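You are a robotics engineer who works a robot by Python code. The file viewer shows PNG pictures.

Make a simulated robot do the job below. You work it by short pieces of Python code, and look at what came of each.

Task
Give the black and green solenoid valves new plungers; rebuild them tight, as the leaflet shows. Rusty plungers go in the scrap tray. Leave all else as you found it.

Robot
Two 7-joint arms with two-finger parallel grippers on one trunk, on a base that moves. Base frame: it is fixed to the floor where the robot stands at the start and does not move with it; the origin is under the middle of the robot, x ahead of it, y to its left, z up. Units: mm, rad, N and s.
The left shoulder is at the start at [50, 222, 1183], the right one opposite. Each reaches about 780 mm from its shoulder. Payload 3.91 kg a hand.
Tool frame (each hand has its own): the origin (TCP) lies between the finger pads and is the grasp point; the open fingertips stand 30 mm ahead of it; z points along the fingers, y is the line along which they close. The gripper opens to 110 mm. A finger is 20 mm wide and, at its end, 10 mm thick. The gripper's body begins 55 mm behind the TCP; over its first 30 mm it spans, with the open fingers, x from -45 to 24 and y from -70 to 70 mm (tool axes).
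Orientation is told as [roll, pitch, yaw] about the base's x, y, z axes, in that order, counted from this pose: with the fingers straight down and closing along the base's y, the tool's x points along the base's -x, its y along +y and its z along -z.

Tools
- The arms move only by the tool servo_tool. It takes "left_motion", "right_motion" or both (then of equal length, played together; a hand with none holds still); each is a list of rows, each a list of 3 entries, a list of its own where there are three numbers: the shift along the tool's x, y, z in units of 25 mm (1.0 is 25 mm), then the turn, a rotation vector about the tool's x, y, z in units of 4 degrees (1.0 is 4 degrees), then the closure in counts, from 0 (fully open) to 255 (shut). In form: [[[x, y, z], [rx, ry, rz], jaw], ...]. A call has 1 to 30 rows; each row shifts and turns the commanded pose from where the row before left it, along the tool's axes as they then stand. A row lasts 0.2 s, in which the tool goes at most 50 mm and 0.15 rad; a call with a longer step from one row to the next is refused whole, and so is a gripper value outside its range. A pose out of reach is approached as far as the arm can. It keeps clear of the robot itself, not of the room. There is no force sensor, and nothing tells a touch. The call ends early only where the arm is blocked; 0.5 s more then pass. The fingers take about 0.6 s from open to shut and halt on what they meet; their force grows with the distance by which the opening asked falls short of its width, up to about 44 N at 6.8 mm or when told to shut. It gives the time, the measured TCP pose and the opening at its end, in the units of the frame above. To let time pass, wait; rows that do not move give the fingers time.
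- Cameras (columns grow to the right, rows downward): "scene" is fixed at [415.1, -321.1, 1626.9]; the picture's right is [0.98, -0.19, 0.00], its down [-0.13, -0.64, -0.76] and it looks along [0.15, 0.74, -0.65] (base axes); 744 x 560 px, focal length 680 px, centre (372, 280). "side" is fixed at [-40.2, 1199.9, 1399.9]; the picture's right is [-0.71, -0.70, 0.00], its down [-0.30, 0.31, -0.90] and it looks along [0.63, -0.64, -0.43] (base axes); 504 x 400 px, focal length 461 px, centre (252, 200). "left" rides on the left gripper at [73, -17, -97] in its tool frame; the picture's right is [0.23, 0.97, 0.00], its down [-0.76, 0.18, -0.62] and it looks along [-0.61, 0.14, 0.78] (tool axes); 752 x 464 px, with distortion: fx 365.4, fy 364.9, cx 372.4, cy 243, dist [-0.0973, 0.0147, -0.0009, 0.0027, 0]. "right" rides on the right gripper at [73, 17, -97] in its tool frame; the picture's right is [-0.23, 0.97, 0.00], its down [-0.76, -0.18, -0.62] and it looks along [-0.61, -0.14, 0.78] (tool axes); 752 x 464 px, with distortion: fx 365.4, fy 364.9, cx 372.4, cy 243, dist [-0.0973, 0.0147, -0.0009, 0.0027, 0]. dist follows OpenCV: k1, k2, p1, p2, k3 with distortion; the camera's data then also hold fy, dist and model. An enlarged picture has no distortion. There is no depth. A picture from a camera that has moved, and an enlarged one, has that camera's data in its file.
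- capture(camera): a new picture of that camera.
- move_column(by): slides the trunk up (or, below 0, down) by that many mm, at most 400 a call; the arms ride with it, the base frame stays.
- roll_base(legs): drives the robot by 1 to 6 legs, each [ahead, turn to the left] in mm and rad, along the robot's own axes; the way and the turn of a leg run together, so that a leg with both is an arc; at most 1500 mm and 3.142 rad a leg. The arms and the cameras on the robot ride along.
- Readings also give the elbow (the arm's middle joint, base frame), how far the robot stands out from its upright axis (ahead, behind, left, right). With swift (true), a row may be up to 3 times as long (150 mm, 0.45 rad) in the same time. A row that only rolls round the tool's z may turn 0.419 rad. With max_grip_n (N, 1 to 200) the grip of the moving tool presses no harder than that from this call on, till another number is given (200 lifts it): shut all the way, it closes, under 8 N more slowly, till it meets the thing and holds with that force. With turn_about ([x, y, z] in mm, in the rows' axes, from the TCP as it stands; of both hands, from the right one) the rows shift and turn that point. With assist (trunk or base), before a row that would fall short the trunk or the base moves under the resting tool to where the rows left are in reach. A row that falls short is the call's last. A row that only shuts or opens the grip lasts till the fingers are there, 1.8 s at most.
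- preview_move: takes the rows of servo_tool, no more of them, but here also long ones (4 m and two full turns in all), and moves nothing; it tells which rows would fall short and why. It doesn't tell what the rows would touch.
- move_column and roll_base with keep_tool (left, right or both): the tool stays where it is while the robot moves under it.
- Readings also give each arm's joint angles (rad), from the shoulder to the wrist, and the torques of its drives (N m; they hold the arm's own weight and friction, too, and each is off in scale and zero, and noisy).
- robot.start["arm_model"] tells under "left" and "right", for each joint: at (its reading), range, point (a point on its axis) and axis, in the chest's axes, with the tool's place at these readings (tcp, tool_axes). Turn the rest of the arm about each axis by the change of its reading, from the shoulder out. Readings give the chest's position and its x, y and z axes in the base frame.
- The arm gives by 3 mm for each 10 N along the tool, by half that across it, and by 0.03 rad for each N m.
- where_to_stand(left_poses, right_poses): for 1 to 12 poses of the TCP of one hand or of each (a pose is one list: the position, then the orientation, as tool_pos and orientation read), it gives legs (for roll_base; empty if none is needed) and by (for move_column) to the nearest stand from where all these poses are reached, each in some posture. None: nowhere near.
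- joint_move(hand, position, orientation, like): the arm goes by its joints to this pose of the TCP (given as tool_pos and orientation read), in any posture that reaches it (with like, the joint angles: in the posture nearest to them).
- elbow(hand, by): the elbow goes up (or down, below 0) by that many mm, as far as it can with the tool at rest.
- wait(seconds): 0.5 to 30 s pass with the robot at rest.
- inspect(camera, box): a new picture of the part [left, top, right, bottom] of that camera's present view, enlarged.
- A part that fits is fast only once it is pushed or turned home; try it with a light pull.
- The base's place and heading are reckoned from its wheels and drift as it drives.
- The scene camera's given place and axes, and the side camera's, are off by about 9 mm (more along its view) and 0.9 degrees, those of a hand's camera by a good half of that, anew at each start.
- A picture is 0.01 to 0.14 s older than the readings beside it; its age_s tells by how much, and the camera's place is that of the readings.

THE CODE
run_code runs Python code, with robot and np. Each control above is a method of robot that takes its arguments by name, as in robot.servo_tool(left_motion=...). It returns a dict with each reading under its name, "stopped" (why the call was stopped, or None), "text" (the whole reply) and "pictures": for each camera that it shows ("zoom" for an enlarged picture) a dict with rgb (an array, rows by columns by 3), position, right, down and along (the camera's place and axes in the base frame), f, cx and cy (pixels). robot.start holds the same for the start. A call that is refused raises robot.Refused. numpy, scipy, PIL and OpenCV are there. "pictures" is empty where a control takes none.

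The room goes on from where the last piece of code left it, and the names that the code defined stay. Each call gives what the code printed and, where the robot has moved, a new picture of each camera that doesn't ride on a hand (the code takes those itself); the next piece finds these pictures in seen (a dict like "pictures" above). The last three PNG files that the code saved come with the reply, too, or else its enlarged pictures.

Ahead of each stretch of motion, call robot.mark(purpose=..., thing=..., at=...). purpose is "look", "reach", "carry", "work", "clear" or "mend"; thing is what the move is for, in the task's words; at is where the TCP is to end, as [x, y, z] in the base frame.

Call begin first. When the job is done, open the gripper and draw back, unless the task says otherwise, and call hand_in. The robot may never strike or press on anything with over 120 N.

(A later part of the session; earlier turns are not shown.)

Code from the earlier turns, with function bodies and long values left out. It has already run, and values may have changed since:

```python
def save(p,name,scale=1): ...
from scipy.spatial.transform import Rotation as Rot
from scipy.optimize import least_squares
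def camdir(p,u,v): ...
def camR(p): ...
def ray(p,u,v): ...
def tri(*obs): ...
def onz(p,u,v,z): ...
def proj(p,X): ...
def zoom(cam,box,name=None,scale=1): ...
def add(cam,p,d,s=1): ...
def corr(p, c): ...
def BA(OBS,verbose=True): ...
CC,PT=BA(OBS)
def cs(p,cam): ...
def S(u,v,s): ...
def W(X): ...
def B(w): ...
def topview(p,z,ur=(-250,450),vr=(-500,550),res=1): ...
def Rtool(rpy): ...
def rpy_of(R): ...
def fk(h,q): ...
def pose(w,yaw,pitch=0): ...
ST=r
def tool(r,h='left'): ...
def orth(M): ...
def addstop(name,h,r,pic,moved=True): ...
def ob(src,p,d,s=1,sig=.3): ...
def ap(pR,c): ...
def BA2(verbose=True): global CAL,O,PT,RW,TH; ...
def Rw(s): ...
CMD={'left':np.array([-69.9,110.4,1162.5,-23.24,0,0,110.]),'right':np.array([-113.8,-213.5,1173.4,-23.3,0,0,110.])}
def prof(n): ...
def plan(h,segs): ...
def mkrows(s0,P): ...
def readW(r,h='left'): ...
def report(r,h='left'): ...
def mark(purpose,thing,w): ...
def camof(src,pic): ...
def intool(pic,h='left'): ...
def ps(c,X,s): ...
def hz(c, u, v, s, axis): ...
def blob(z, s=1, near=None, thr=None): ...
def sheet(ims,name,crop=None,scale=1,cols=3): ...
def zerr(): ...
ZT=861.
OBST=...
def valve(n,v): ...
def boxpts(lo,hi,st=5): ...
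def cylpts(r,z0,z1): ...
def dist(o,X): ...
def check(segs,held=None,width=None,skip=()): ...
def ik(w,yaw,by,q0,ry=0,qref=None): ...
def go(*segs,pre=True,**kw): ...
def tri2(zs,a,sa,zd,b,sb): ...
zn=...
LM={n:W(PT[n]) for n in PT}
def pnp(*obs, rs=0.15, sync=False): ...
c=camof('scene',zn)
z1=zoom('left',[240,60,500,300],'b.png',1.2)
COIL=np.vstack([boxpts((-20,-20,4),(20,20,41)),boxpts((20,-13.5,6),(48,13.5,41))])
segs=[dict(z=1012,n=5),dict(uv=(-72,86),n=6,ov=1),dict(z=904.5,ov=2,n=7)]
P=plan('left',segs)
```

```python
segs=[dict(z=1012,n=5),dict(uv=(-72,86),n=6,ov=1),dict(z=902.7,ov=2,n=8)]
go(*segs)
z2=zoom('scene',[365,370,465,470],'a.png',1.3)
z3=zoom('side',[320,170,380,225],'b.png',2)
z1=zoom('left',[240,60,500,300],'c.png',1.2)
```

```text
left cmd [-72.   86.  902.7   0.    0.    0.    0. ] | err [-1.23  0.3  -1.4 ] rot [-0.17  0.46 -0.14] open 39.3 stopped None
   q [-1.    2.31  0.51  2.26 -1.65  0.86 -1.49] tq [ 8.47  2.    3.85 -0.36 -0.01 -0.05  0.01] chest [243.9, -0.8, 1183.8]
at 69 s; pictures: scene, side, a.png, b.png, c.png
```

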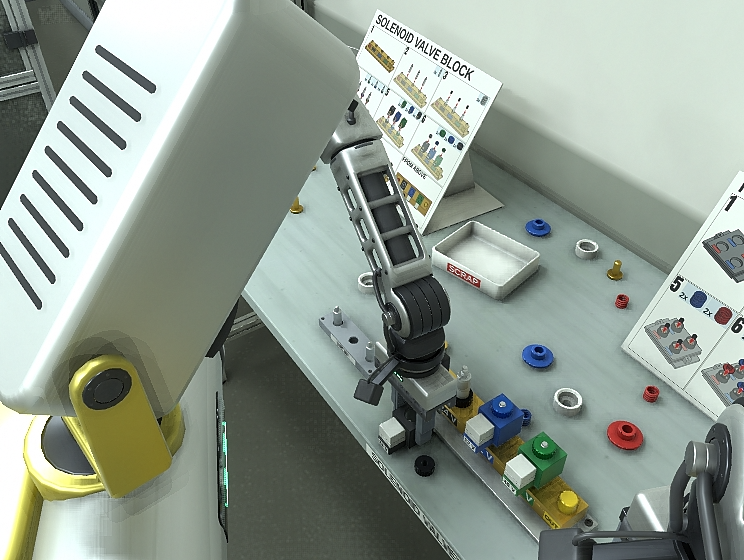

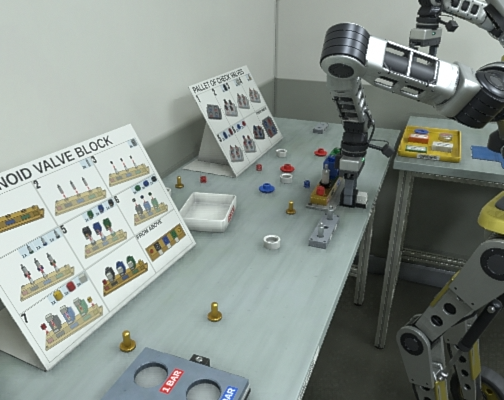

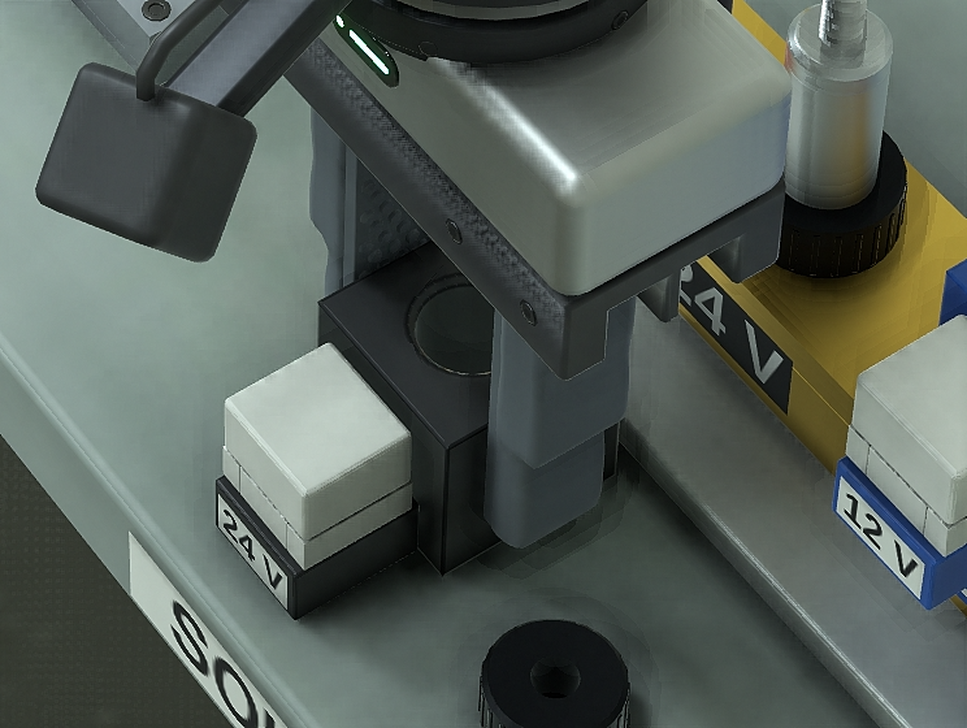

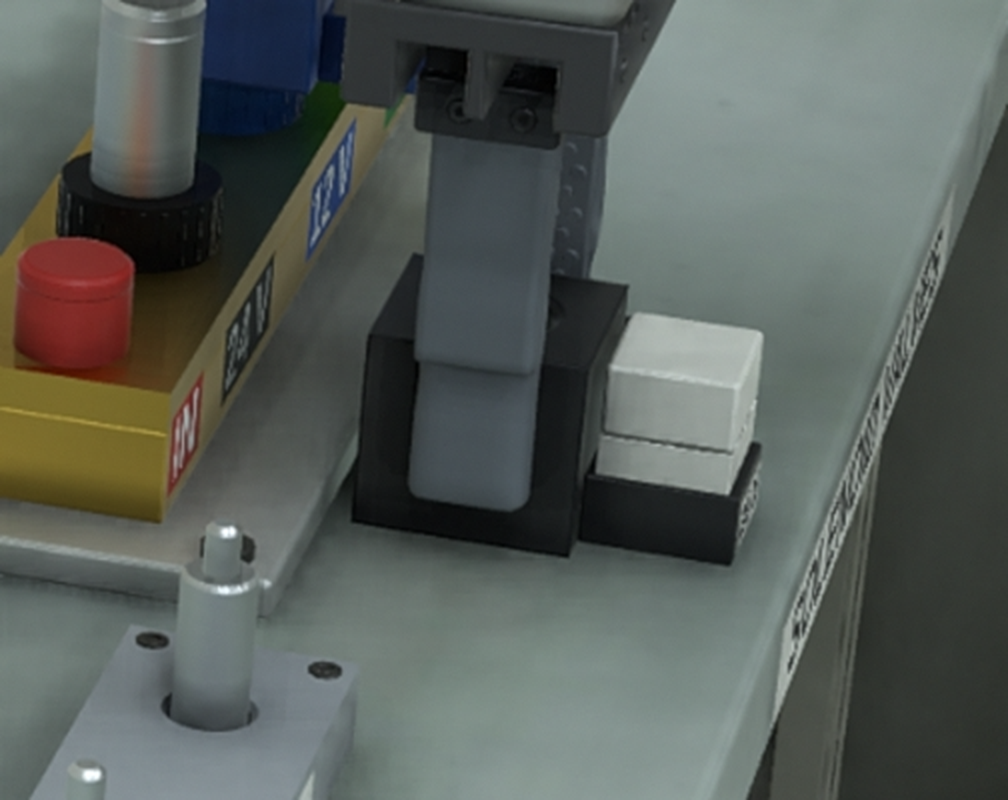

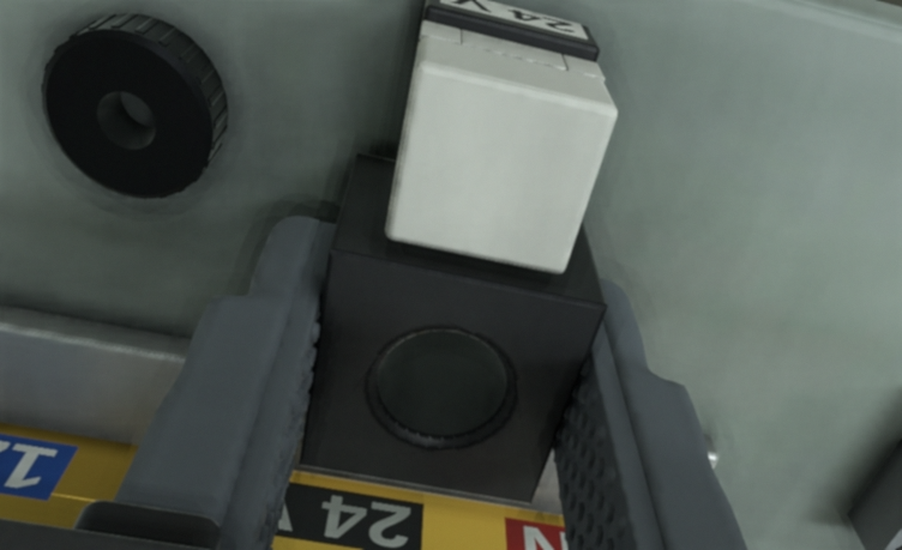

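```python
X=tri2(z2,(445,445),1.3,z3,(629,286),2)
mark('clear','coil of the black solenoid valve',(-72,86,1000))
go(dict(op=52,n=1),show=False)
OBST['pcoil']=('b',(-93,66,ZT),(-52,106,898.5)); OBST['pplug']=('b',(-121,72,ZT),(-92,100,897))
CMD['left'][:6]+=[-.6,0,-.5,-.15,0,.3]
mark('reach','tube of the black solenoid valve',(0,72,927))
segs=[dict(z=1002,n=6),dict(yaw=-55,ry=0,n=10,ov=3),dict(uv=(0,72),op=42,n=7,ov=9),dict(z=927.5,ov=2,n=7)]
if check(segs)>2:
    go(*segs)
    z1=zoom('left',[240,60,520,340],'a.png',1.4)
    z2=zoom('scene',[410,340,510,440],'b.png',1.3)
    z3=zoom('side',[300,150,380,225],'c.png',2)
```

```text
tri [-90.6   66.74 898.46] [0.12 0.12]
rows 18 max step 30.2 7.8 near: {('fing', 'pnut'): 6.9, ('fing', 'pcoil'): 6.0, ('fing', 'ktube'): 11.5, ('fing', 'kcollar'): 6.1, ('fing', 'block'): 3.0}
left cmd [  0.   72.  927.5 -55.    0.    0.   42. ] | err [ 1.48 -0.2  -1.2 ] rot [ 0.02 -0.13  0.49] open 42.5 stopped None
   q [-1.04  2.31  0.65  2.   -1.42  0.98 -2.73] tq [10.33  2.87  4.49 -0.96 -0.09  0.02  0.07] chest [244.8, -0.7, 1181.8]
at 73 s; pictures: scene, side, a.png, b.png, c.png
```

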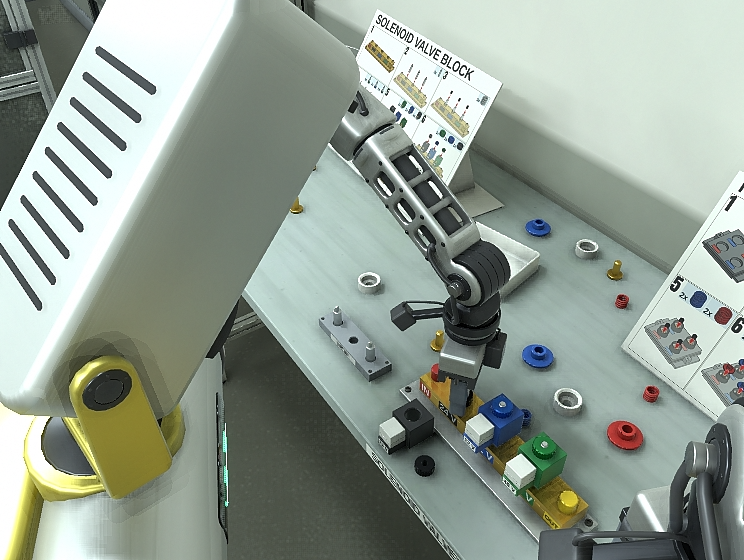

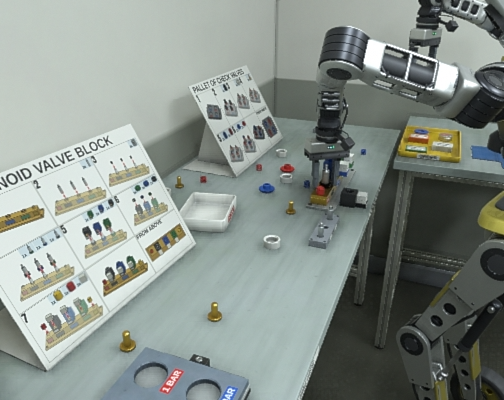

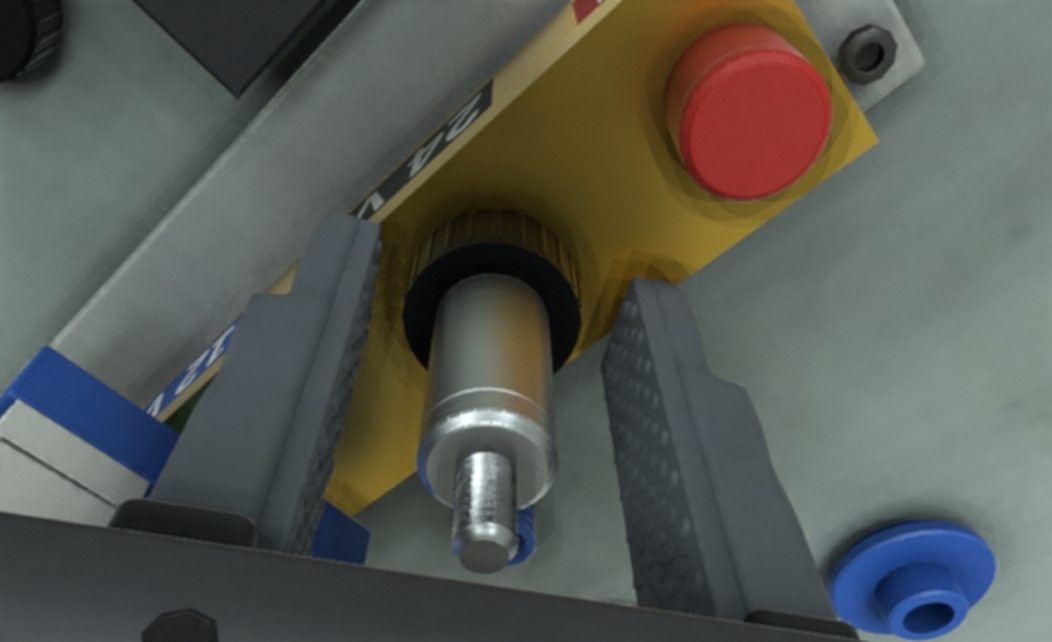

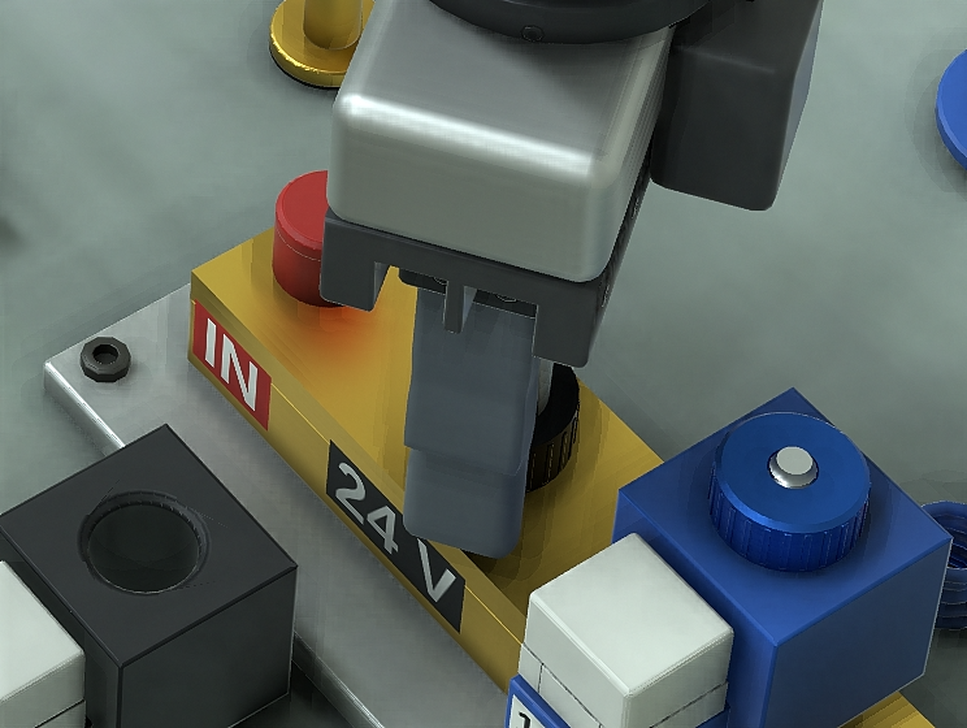

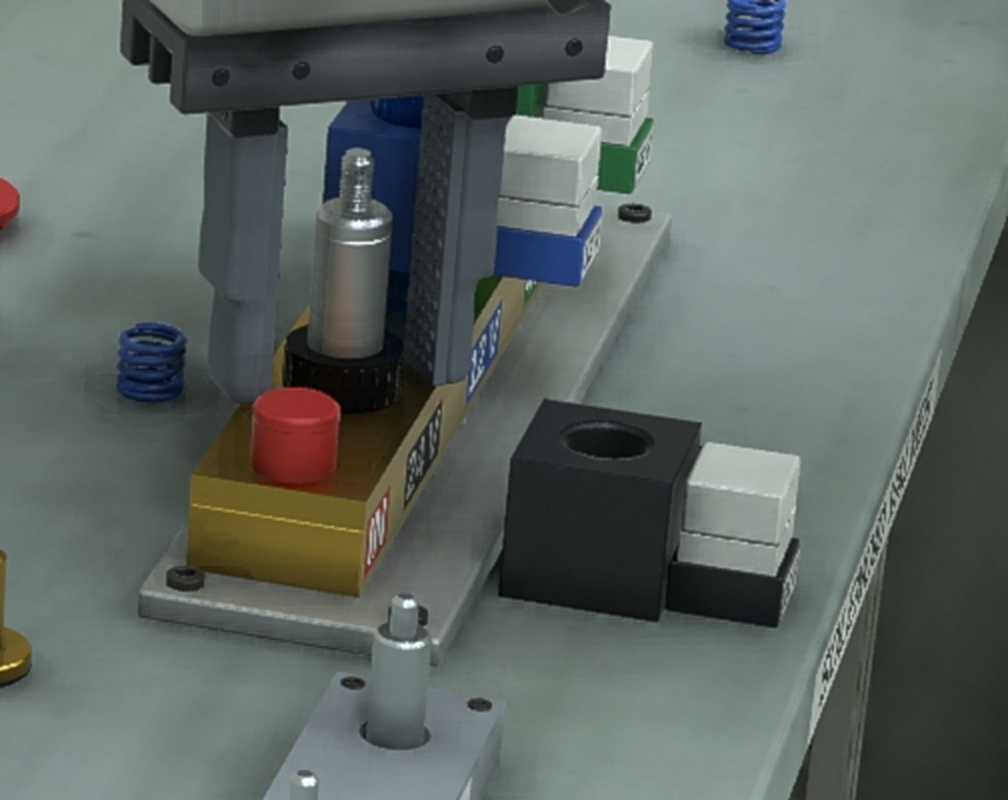

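```python
T=pnp((z1,1.4,dict(kS=(485,554),s2=(871,52),red=(757,127),bBI=(879,141))))
c=intool(z1); print('collar edges',hz(c,403,312,1.4,(0,0)),hz(c,580,318,1.4,(0,0)),'tube',hz(c,419,462,1.4,(0,0)),hz(c,558,465,1.4,(0,0)))
```

```text
true [  1.79  71.56 927.84 -54.54   0.15  -0.08] off [ 1.79 -0.44  0.34  0.46  0.15 -0.08] res [0.13 0.25 0.19 0.33]
collar edges (np.float64(18.99990263622179), np.float64(16.05644250098087)) (np.float64(20.14121979053867), np.float64(-13.978452403467903)) tube (np.float64(-15.74162837761088), np.float64(10.08186711410226)) (np.float64(-15.21384941075894), np.float64(-8.640397888985971))
at 73 s; pictures: none, as the robot has not moved
```

```python
CMD['left'][:4]=[1.5,71.7,927.8,-54.6]
go(dict(uv=(0,72),z=927.5,op=36,n=2),dict(op=0,n=1))
TB=[290,130,450,340]
t0=zoom('left',TB); print(zerr())
mark('work','tube of the black solenoid valve',(0,72,930))
go(dict(yaw=60,dz=1,w=20)); t1=zoom('left',TB); print(zerr())
sheet([t0,t1],'a.png',crop=(150,0,600,464),scale=1.3)
z2=zoom('scene',[425,350,505,430],'b.png',1.3)
```

```text
left cmd [  0.   72.  927.5 -54.6   0.    0.    0. ] | err [-0.16 -0.47 -1.9 ] rot [ 0.04 -0.25 -0.37] open 29.2 stopped None
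   q [-1.03  2.31  0.65  2.   -1.43  0.97 -2.73] tq [ 9.79  2.23  4.12 -0.39  0.24  0.31 -0.03] chest [245.0, -0.7, 1181.8]
(np.float64(-1.8999999999999773), np.float64(-0.3325995739140808))
left cmd [  0.   72.  928.5  60.    0.    0.    0. ] | err [-0.66 -1.13 -1.5 ] rot [ 0.09  0.15 -0.38] open 28.3 stopped None
   q [-0.96  2.39  0.54  2.   -1.35  0.89 -0.75] tq [11.88  2.46  3.39 -1.58 -0.06  0.7   0.1 ] chest [245.2, -0.9, 1182.6]
(np.float64(-1.5), np.float64(0.2554140293372029))
at 76 s; pictures: scene, side, a.png, b.png
```

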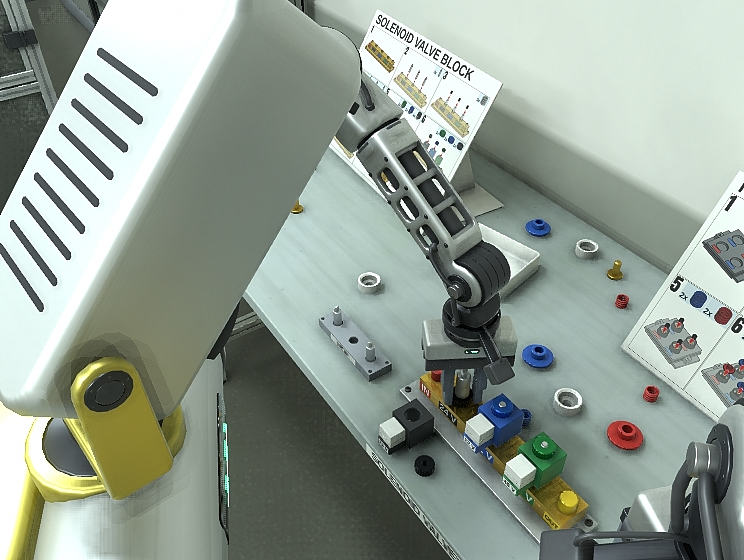

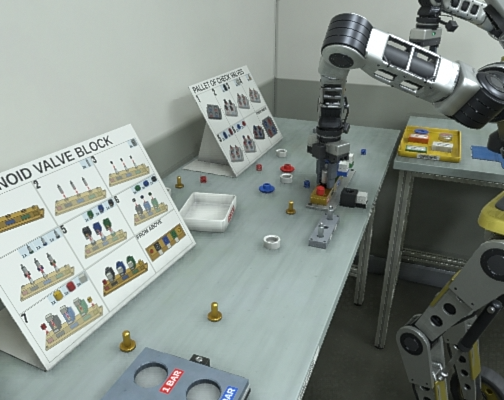

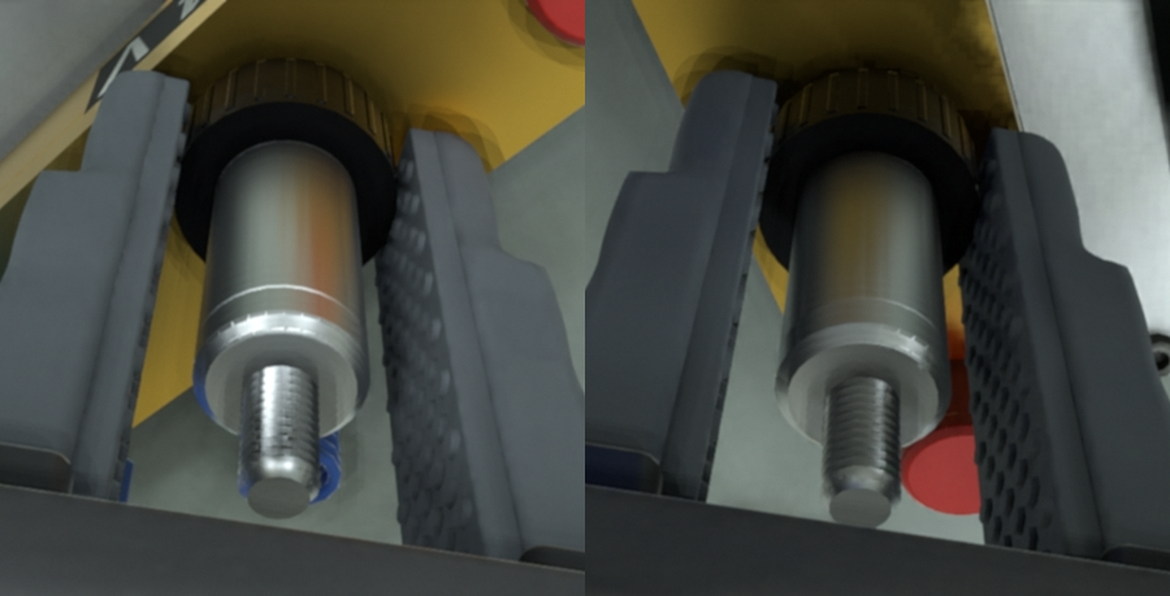

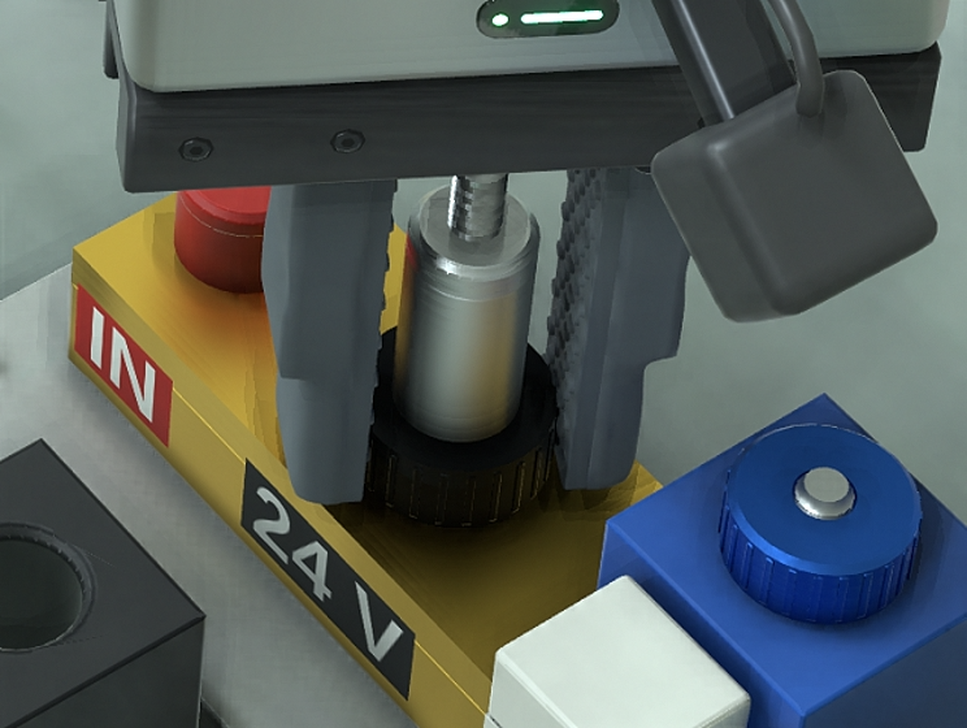

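```python
z3b=zoom('side',[300,150,380,225])
sheet([z3,z3b],'a.png',crop=(120,50,240,230),scale=4.5)
sheet([t0,t1],'b.png',crop=(270,30,470,200),scale=2.8)
c=camof('scene',z2); print(hz(c,474,239,1.3,(0,72)),hz(c,465,441,1.3,(0,72)))
print(ST['text'])
```

```text
(np.float64(941.9910458498542), np.float64(-0.22353948416381786)) (np.float64(897.3862717497501), np.float64(-2.409849976244524))
time: 76.5
left_tool_pos: [637.3, 245.5, 927.0]
left_orientation: [0.003, 0.0, 1.444]
left_opening: 28.3
left_joint angles: [-0.962, 2.388, 0.539, 2.005, -1.354, 0.887, -0.75]
left_joint torques: [11.88, 2.46, 3.39, -1.58, -0.06, 0.7, 0.1]
left_elbow: [489.2, 415.4, 1294.6]
right_tool_pos: [621.8, -188.6, 1174.2]
right_orientation: [0.001, 0.001, -0.003]
right_opening: 110.1
right_joint angles: [2.037, 0.829, -1.517, 1.887, -1.136, 1.838, -2.014]
right_joint torques: [9.19, -2.27, 5.91, -2.1, 0.1, -0.08, 0.06]
right_elbow: [490.1, -432.5, 1279.3]
left joints allow a turn about the tool's z of: [2.269, -3.84]
trunk travel left (down, up): [-425.0, 57.0]
robot x, y, heading: [243.9, 0.7, -0.001]
stands out: [451.0, 293.0, 492.0, 490.0]
chest position: [245.2, -0.9, 1182.6]
chest axes: [[1.0, -0.0023, -0.0005], [0.0023, 1.0, 0.0002], [0.0005, -0.0002, 1.0]]
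at 76 s; pictures: a.png, b.png
```

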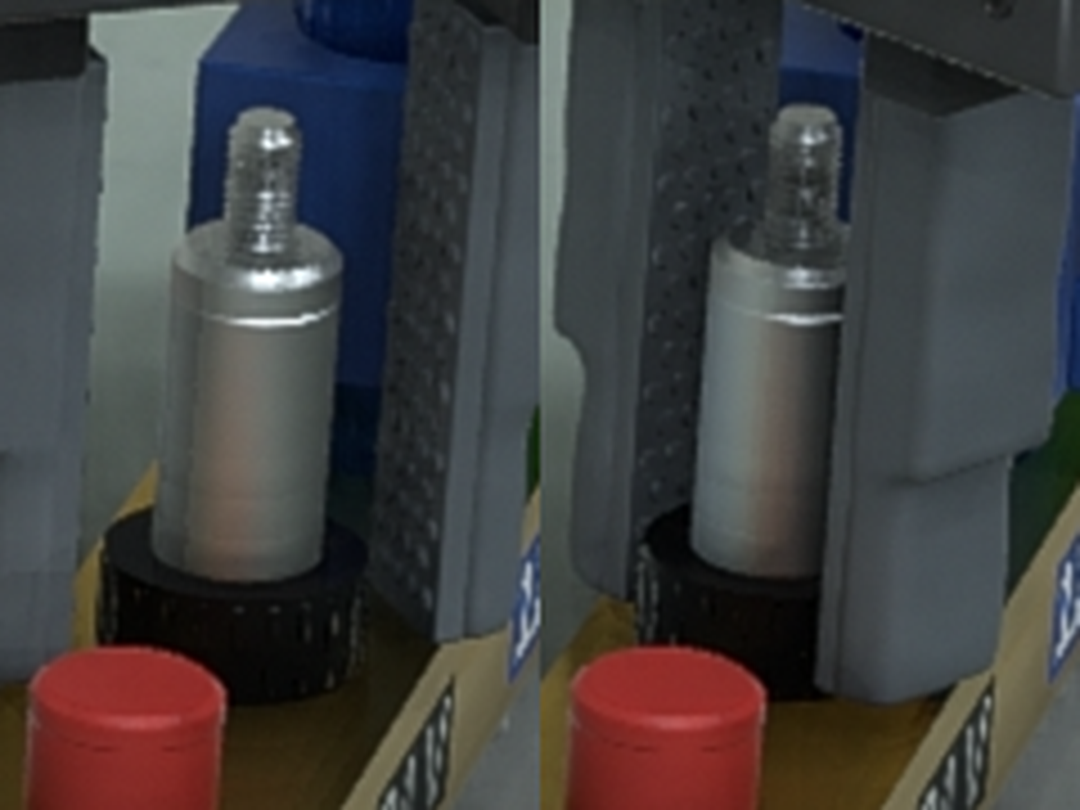

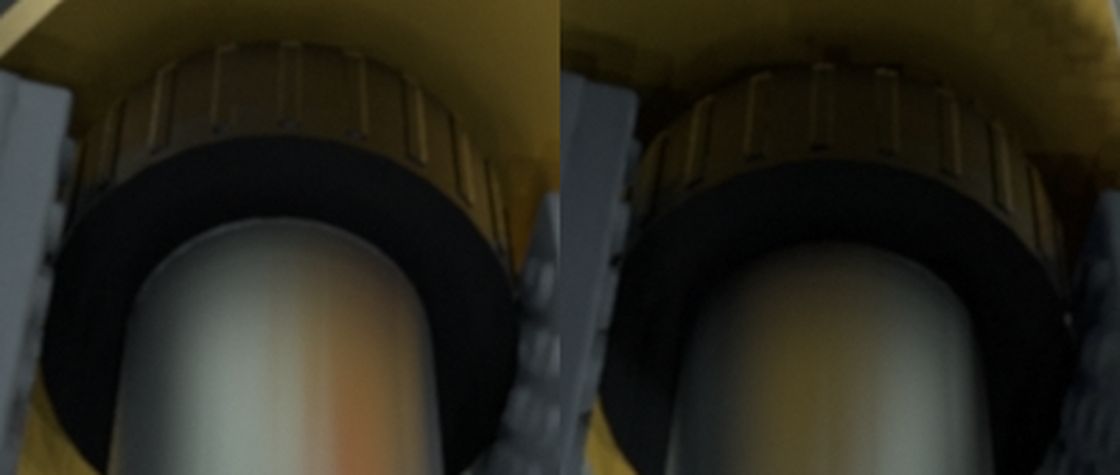

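```python
c=intool(t0); a0=onz(c,363.8,381.5,-32.2); a1=onz(c,361.5,390.8,-32.2); print(a0,a1)
def turn_rows(yaw,dz,off=(0,0),w=22,axis=None,**kw):
    # turn about a vertical axis that lies at off (tool x,y) from the TCP
    P=plan('left',[dict(yaw=yaw,dz=dz,w=w)]); s0=CMD['left']
    ax0=s0[:2]+(Rw(s0)@np.r_[off,0])[:2]; ax1=ax0 if axis is None else np.array(axis,float)
    for i,s in enumerate(P):
        f=min(1,(i+1)/4); s[:2]=ax0+(ax1-ax0)*f-(Rw(s)@np.r_[off,0])[:2]
    return P
def play(P,show=True,**kw):
    global ST
    t=robot.preview_move(left_motion=mkrows(CMD['left'],P))['text']
    if 'every row is in reach' not in t: raise RuntimeError('preview: '+t)
    ST=robot.servo_tool(left_motion=mkrows(CMD['left'],P),**kw); CMD['left']=P[-1].copy()
    if show: report(ST)
    if ST['stopped'] or 'out of reach' in ST['text']: print(ST['text']); raise RuntimeError('stopped')
off=(a1-a0)[:2]*[1,0]
try: play(turn_rows(272,2.5,off,axis=(0,72)))
except robot.Refused as e:
    print(e); play(turn_rows(272,2.5,off,w=8.3,axis=(0,72)))
t2=zoom('left',TB); print(zerr())
z3c=zoom('side',[300,150,380,225])
sheet([z3,z3c],'a.png',crop=(120,50,240,230),scale=4.5)
sheet([t1,t2],'b.png',crop=(150,0,600,464),scale=1.3)
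```

```text
[  0.69  -0.1  -32.2 ] [ -1.02  -0.02 -32.2 ]
left cmd [ -0.06  73.71 931.   272.     0.     0.     0.  ] | err [ 0.2   0.29 -2.9 ] rot [ 0.06 -0.06  0.14] open 28.3 stopped None
   q [-0.9   2.46  0.43  2.01 -1.28  0.79  2.92] tq [12.18  2.79  4.38 -0.61  0.42  0.26  0.1 ] chest [244.8, -0.7, 1184.3]
(np.float64(-2.8999999999999773), np.float64(-2.9673971073027587))
at 79 s; pictures: scene, side, a.png, b.png
```

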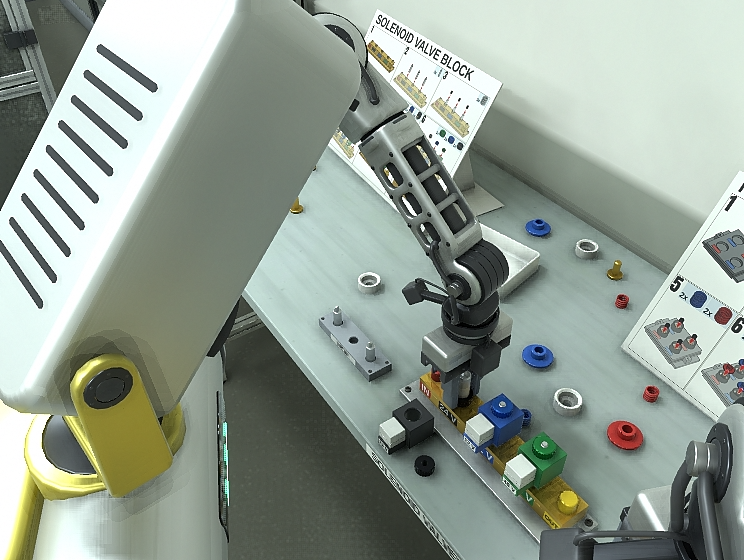

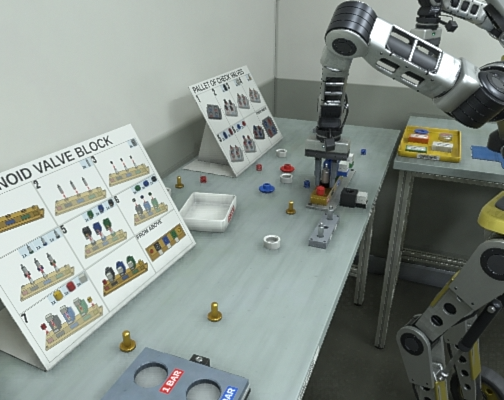

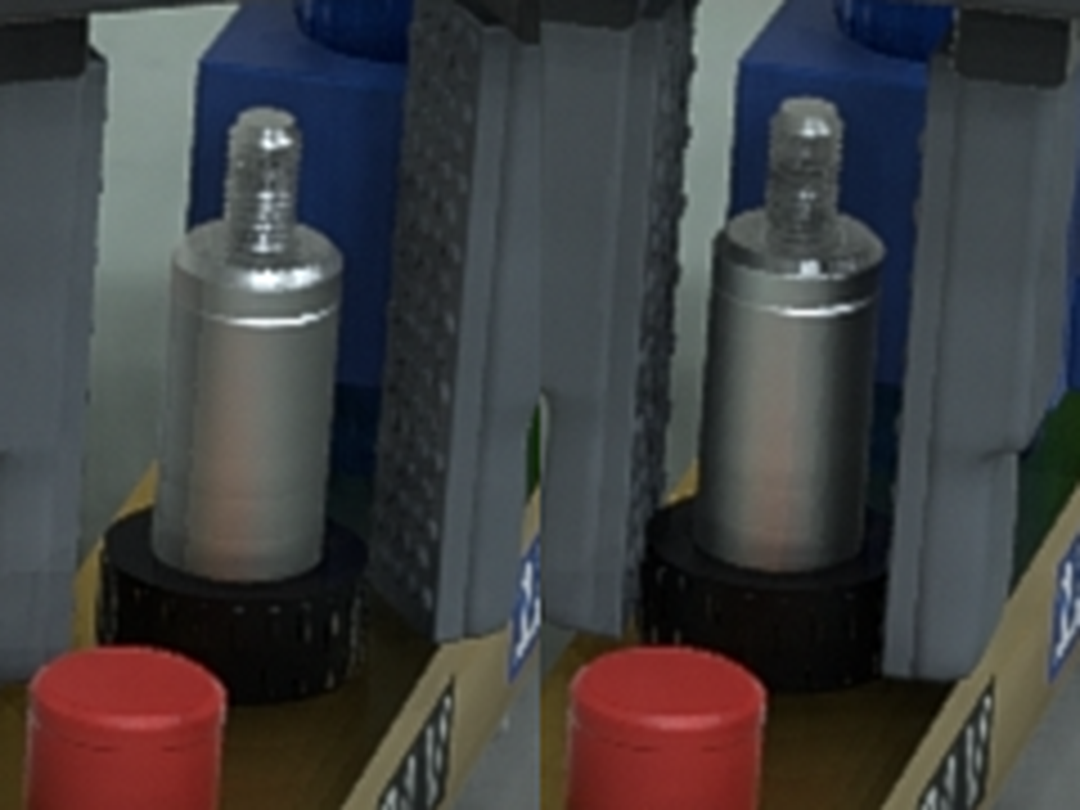

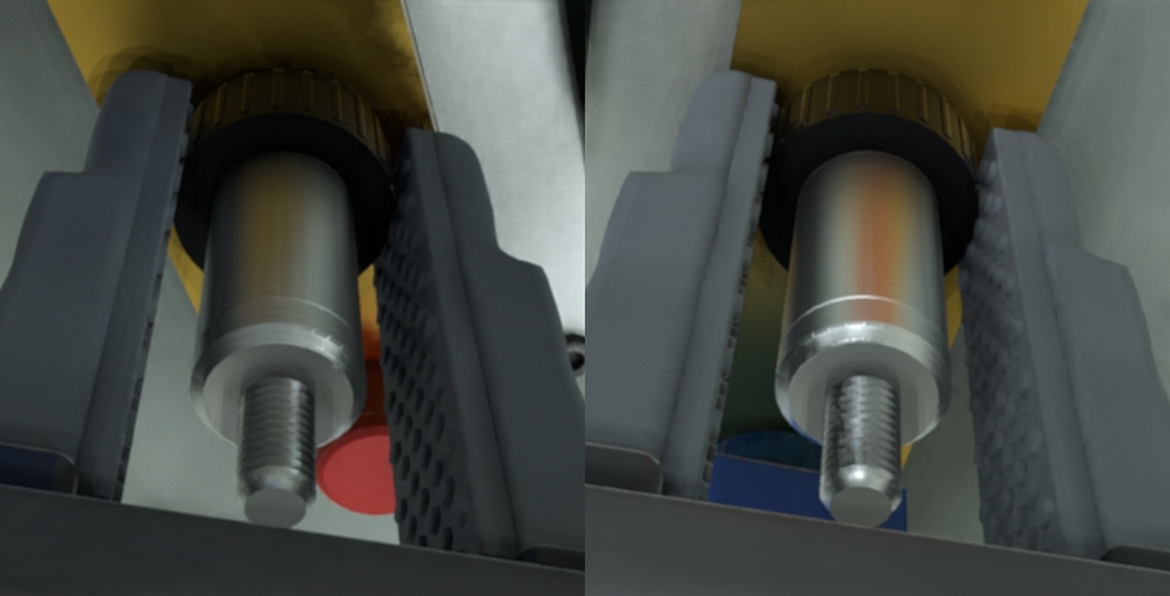

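```python
def sweep_out(zc,opn,pitch,pull=2.6,y0=-55,y1=272,axis=(0,72)):
    go(dict(op=opn,z=zc,n=2),dict(yaw=y0,w=23),dict(uv=axis,n=6,ov=6),dict(op=0,n=1),show=False)
    e0=np.mean(zerr()); op=ST['left_opening']; a=zoom('left',TB)
    go(dict(yaw=y1,dz=pitch*(y1-y0)/360,w=23),dict(dz=pull,n=5,ov=99),show=False)
    e1=np.mean(zerr()); print('z errs',round(e0,2),round(e1,2),'open',op,ST['left_opening'],'tq',ST['left_joint torques'])
    return e1-e0,a,zoom('left',TB),zoom('side',[300,150,380,225])
zc=927.5; S_=[z3c]; H_=[]
for k in range(2):
    zc+=1.36
    d,a,b,s_=sweep_out(zc,39,1.5); S_.append(s_); H_+=[a,b]
    if d>-1.3: print('free?'); break
sheet(S_,'a.png',crop=(120,40,240,230),scale=3)
sheet(H_,'b.png',crop=(220,0,520,464),scale=1,cols=4)
```

```text
z errs 0.69 -1.79 open 28.3 28.3 tq [12.13, 2.95, 5.11, -0.12, 0.51, -0.27, 0.08]
z errs -0.03 -2.35 open 28.7 28.5 tq [12.14, 3.41, 4.73, -0.43, 0.43, 0.04, 0.09]
at 97 s; pictures: scene, side, a.png, b.png
```

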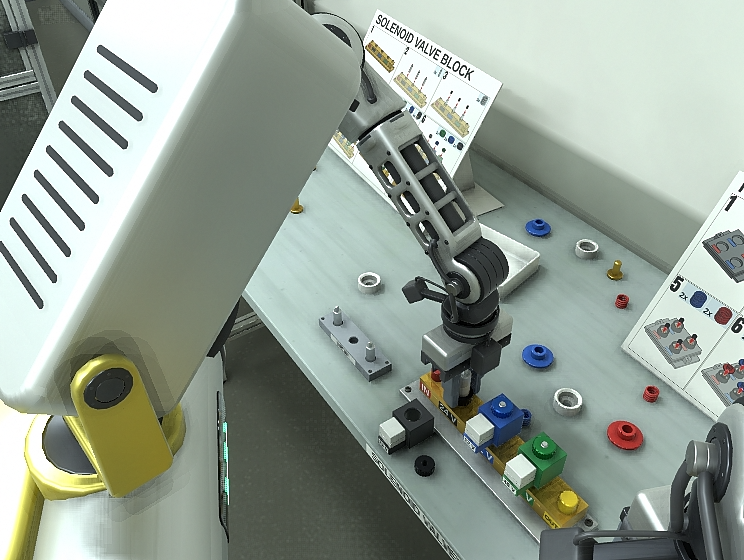

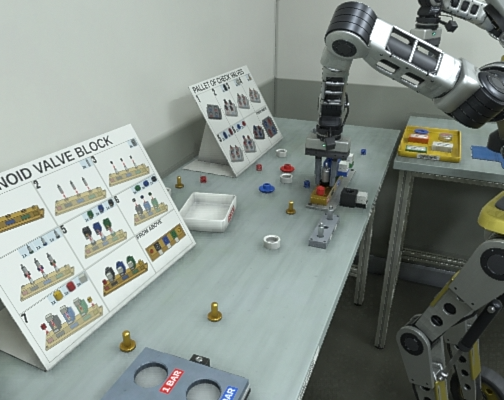

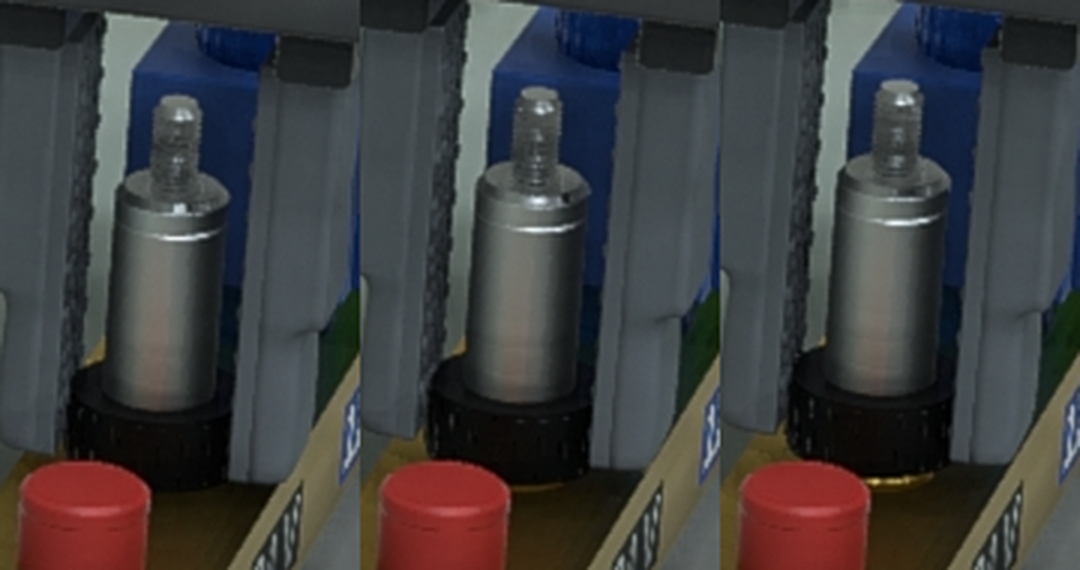

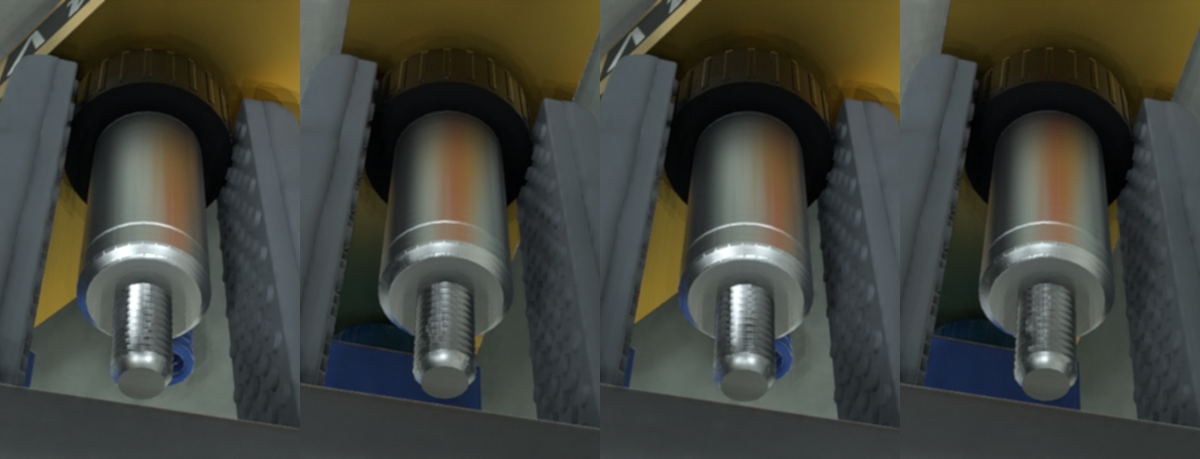

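```python
zc+=1.36
go(dict(op=39,z=zc,n=2),dict(yaw=-55,w=23),dict(op=0,n=1),show=False)
e0=np.mean(zerr()); print(zerr(),ST['left_opening']); H_=[zoom('left',TB)]; S_=[zoom('side',[300,150,380,225])]
for y,dz in ((70,3.3),(170,.42),(272,.42)):
    go(dict(yaw=y,dz=dz,w=23),show=False); print(y,zerr()); H_.append(zoom('left',TB)); S_.append(zoom('side',[300,150,380,225]))
    if np.mean(zerr())>e0-1.3: print('free?'); break
sheet(S_,'a.png',crop=(120,40,240,230),scale=2.5,cols=4)
sheet(H_,'b.png',crop=(220,0,520,464),scale=1,cols=4)
z2=zoom('scene',[425,350,505,430],'c.png',1.3)
```

```text
(np.float64(-0.18000000000006366), np.float64(1.5574539737083342)) 29.0
70 (np.float64(-0.5800000000000409), np.float64(-0.46765174263600784))
free?
at 103 s; pictures: scene, side, a.png, b.png, c.png
```

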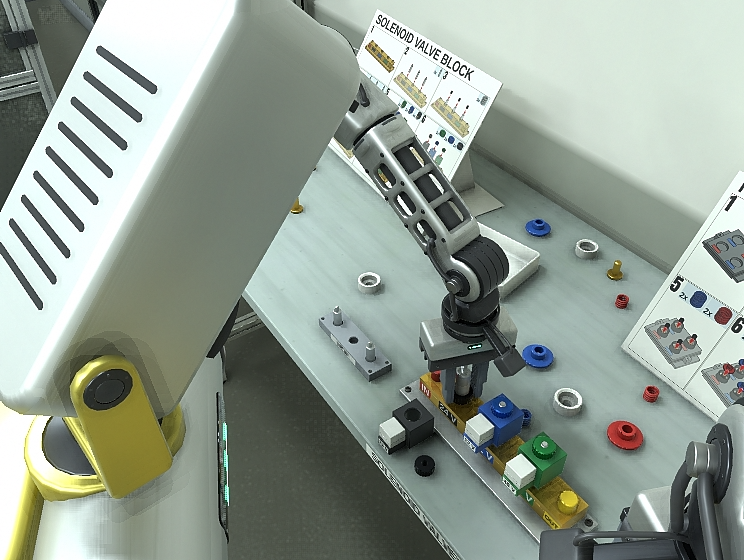

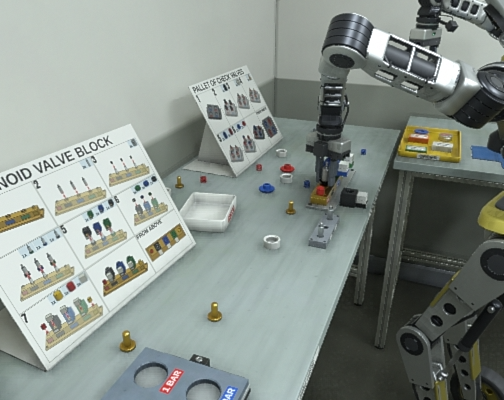

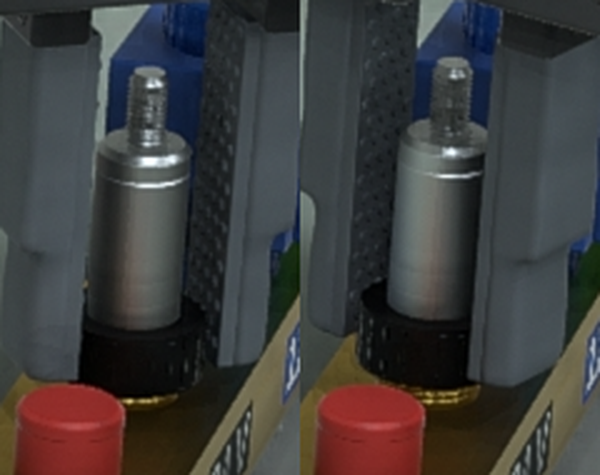

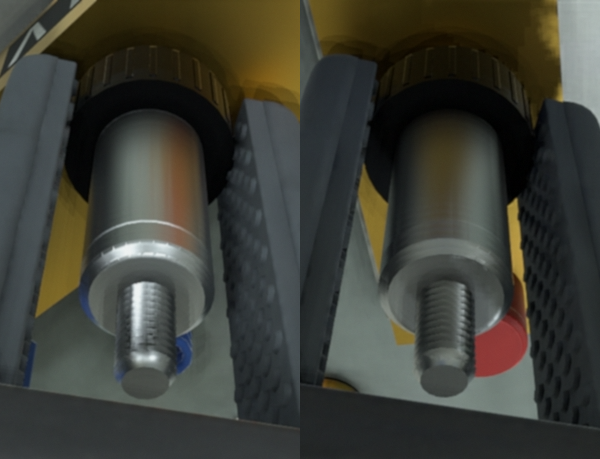

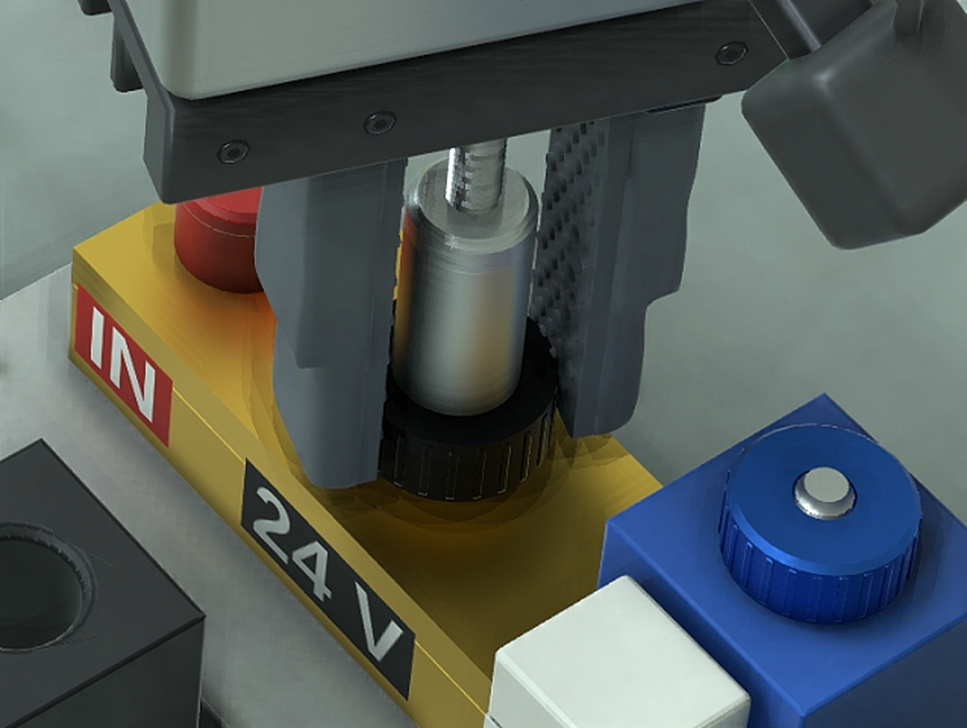

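```python
mark('carry','tube of the black solenoid valve',(-92,150,894))
CMD['left'][0]-=.5
go(dict(uv=(0,72),n=2),dict(dz=22,n=6,ov=2))
z2=zoom('scene',[425,345,505,425],'a.png',1.3)
z3=zoom('side',[305,150,350,200],'b.png',2)
```

```text
left cmd [  0.    72.   956.88  70.     0.     0.     0.  ] | err [ 0.27 -0.22 -0.28] rot [-0.06 -0.34 -0.41] open 29.0 stopped None
   q [-0.89  2.35  0.56  2.02 -1.31  0.96 -0.6 ] tq [ 9.98  3.53  4.61 -1.73  0.01  0.05  0.01] chest [244.8, -0.9, 1182.6]
at 105 s; pictures: scene, side, a.png, b.png
```

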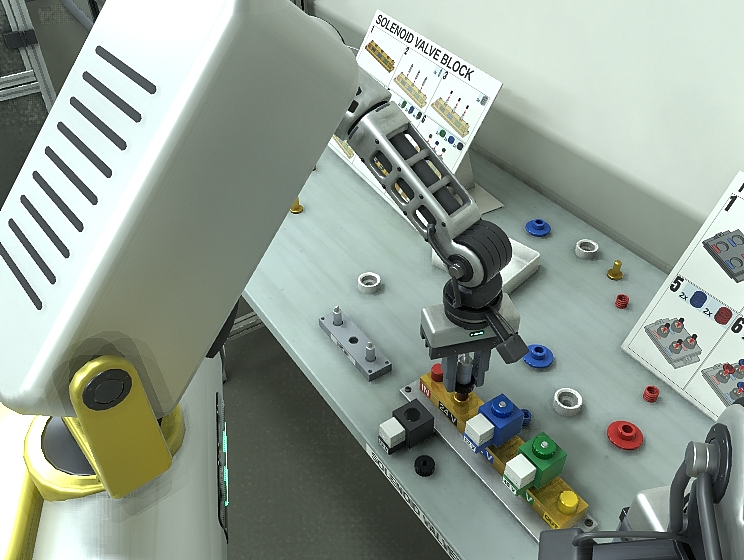

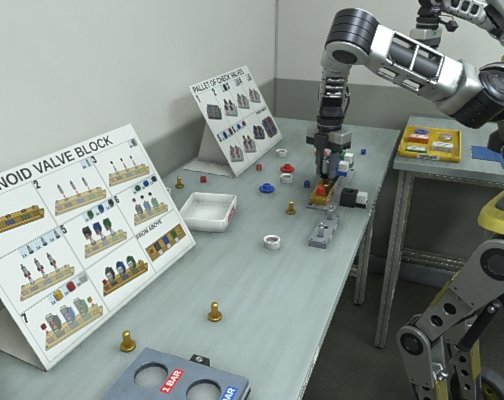

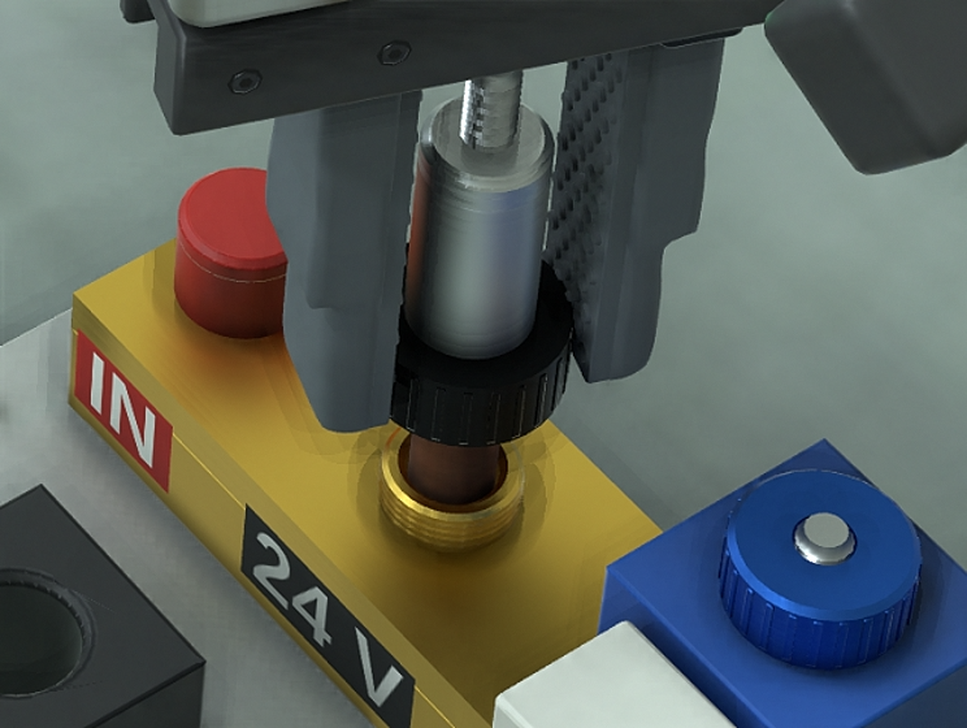

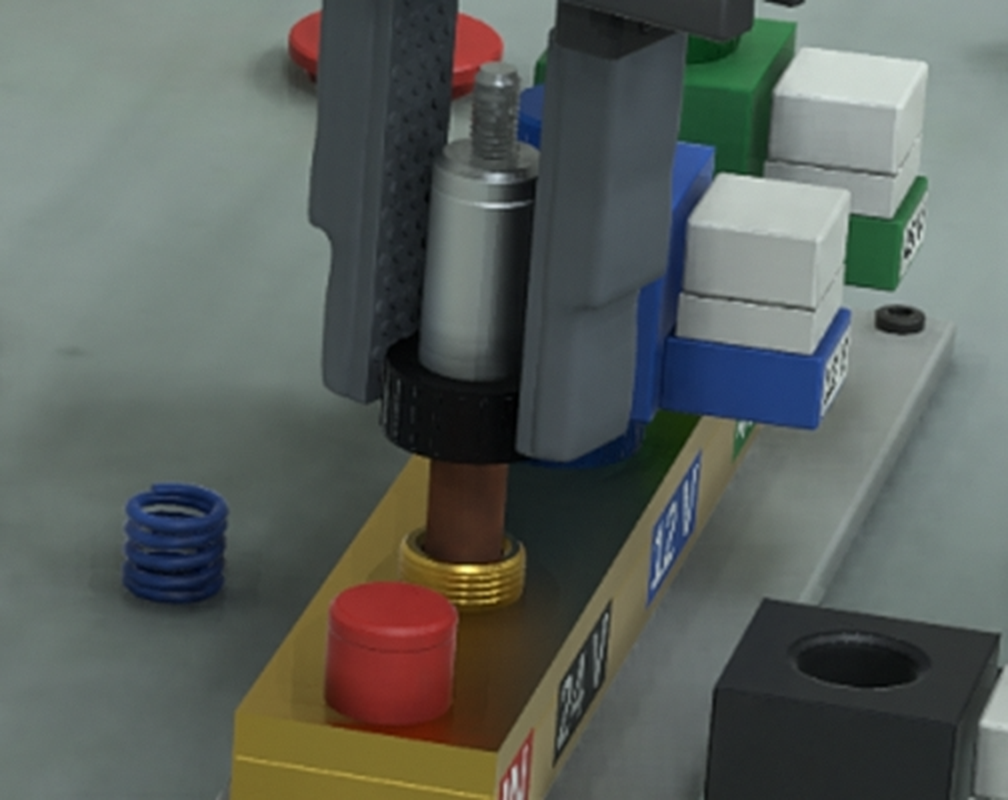

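```python
go(dict(z=992,n=6))
z2=zoom('scene',[425,345,505,425],'a.png',1.3)
z3=zoom('side',[305,150,350,200],'b.png',2)
z1=zoom('left',[290,80,450,260],'c.png',1.4)
```

```text
left cmd [  0.  72. 992.  70.   0.   0.   0.] | err [-1.61 -0.29  0.3 ] rot [-0.06 -0.34 -0.41] open 29.0 stopped None
   q [-0.8   2.33  0.59  2.04 -1.24  1.05 -0.64] tq [10.21  3.21  4.77 -1.91  0.    0.05  0.  ] chest [244.8, -0.9, 1182.6]
at 106 s; pictures: scene, side, a.png, b.png, c.png
```

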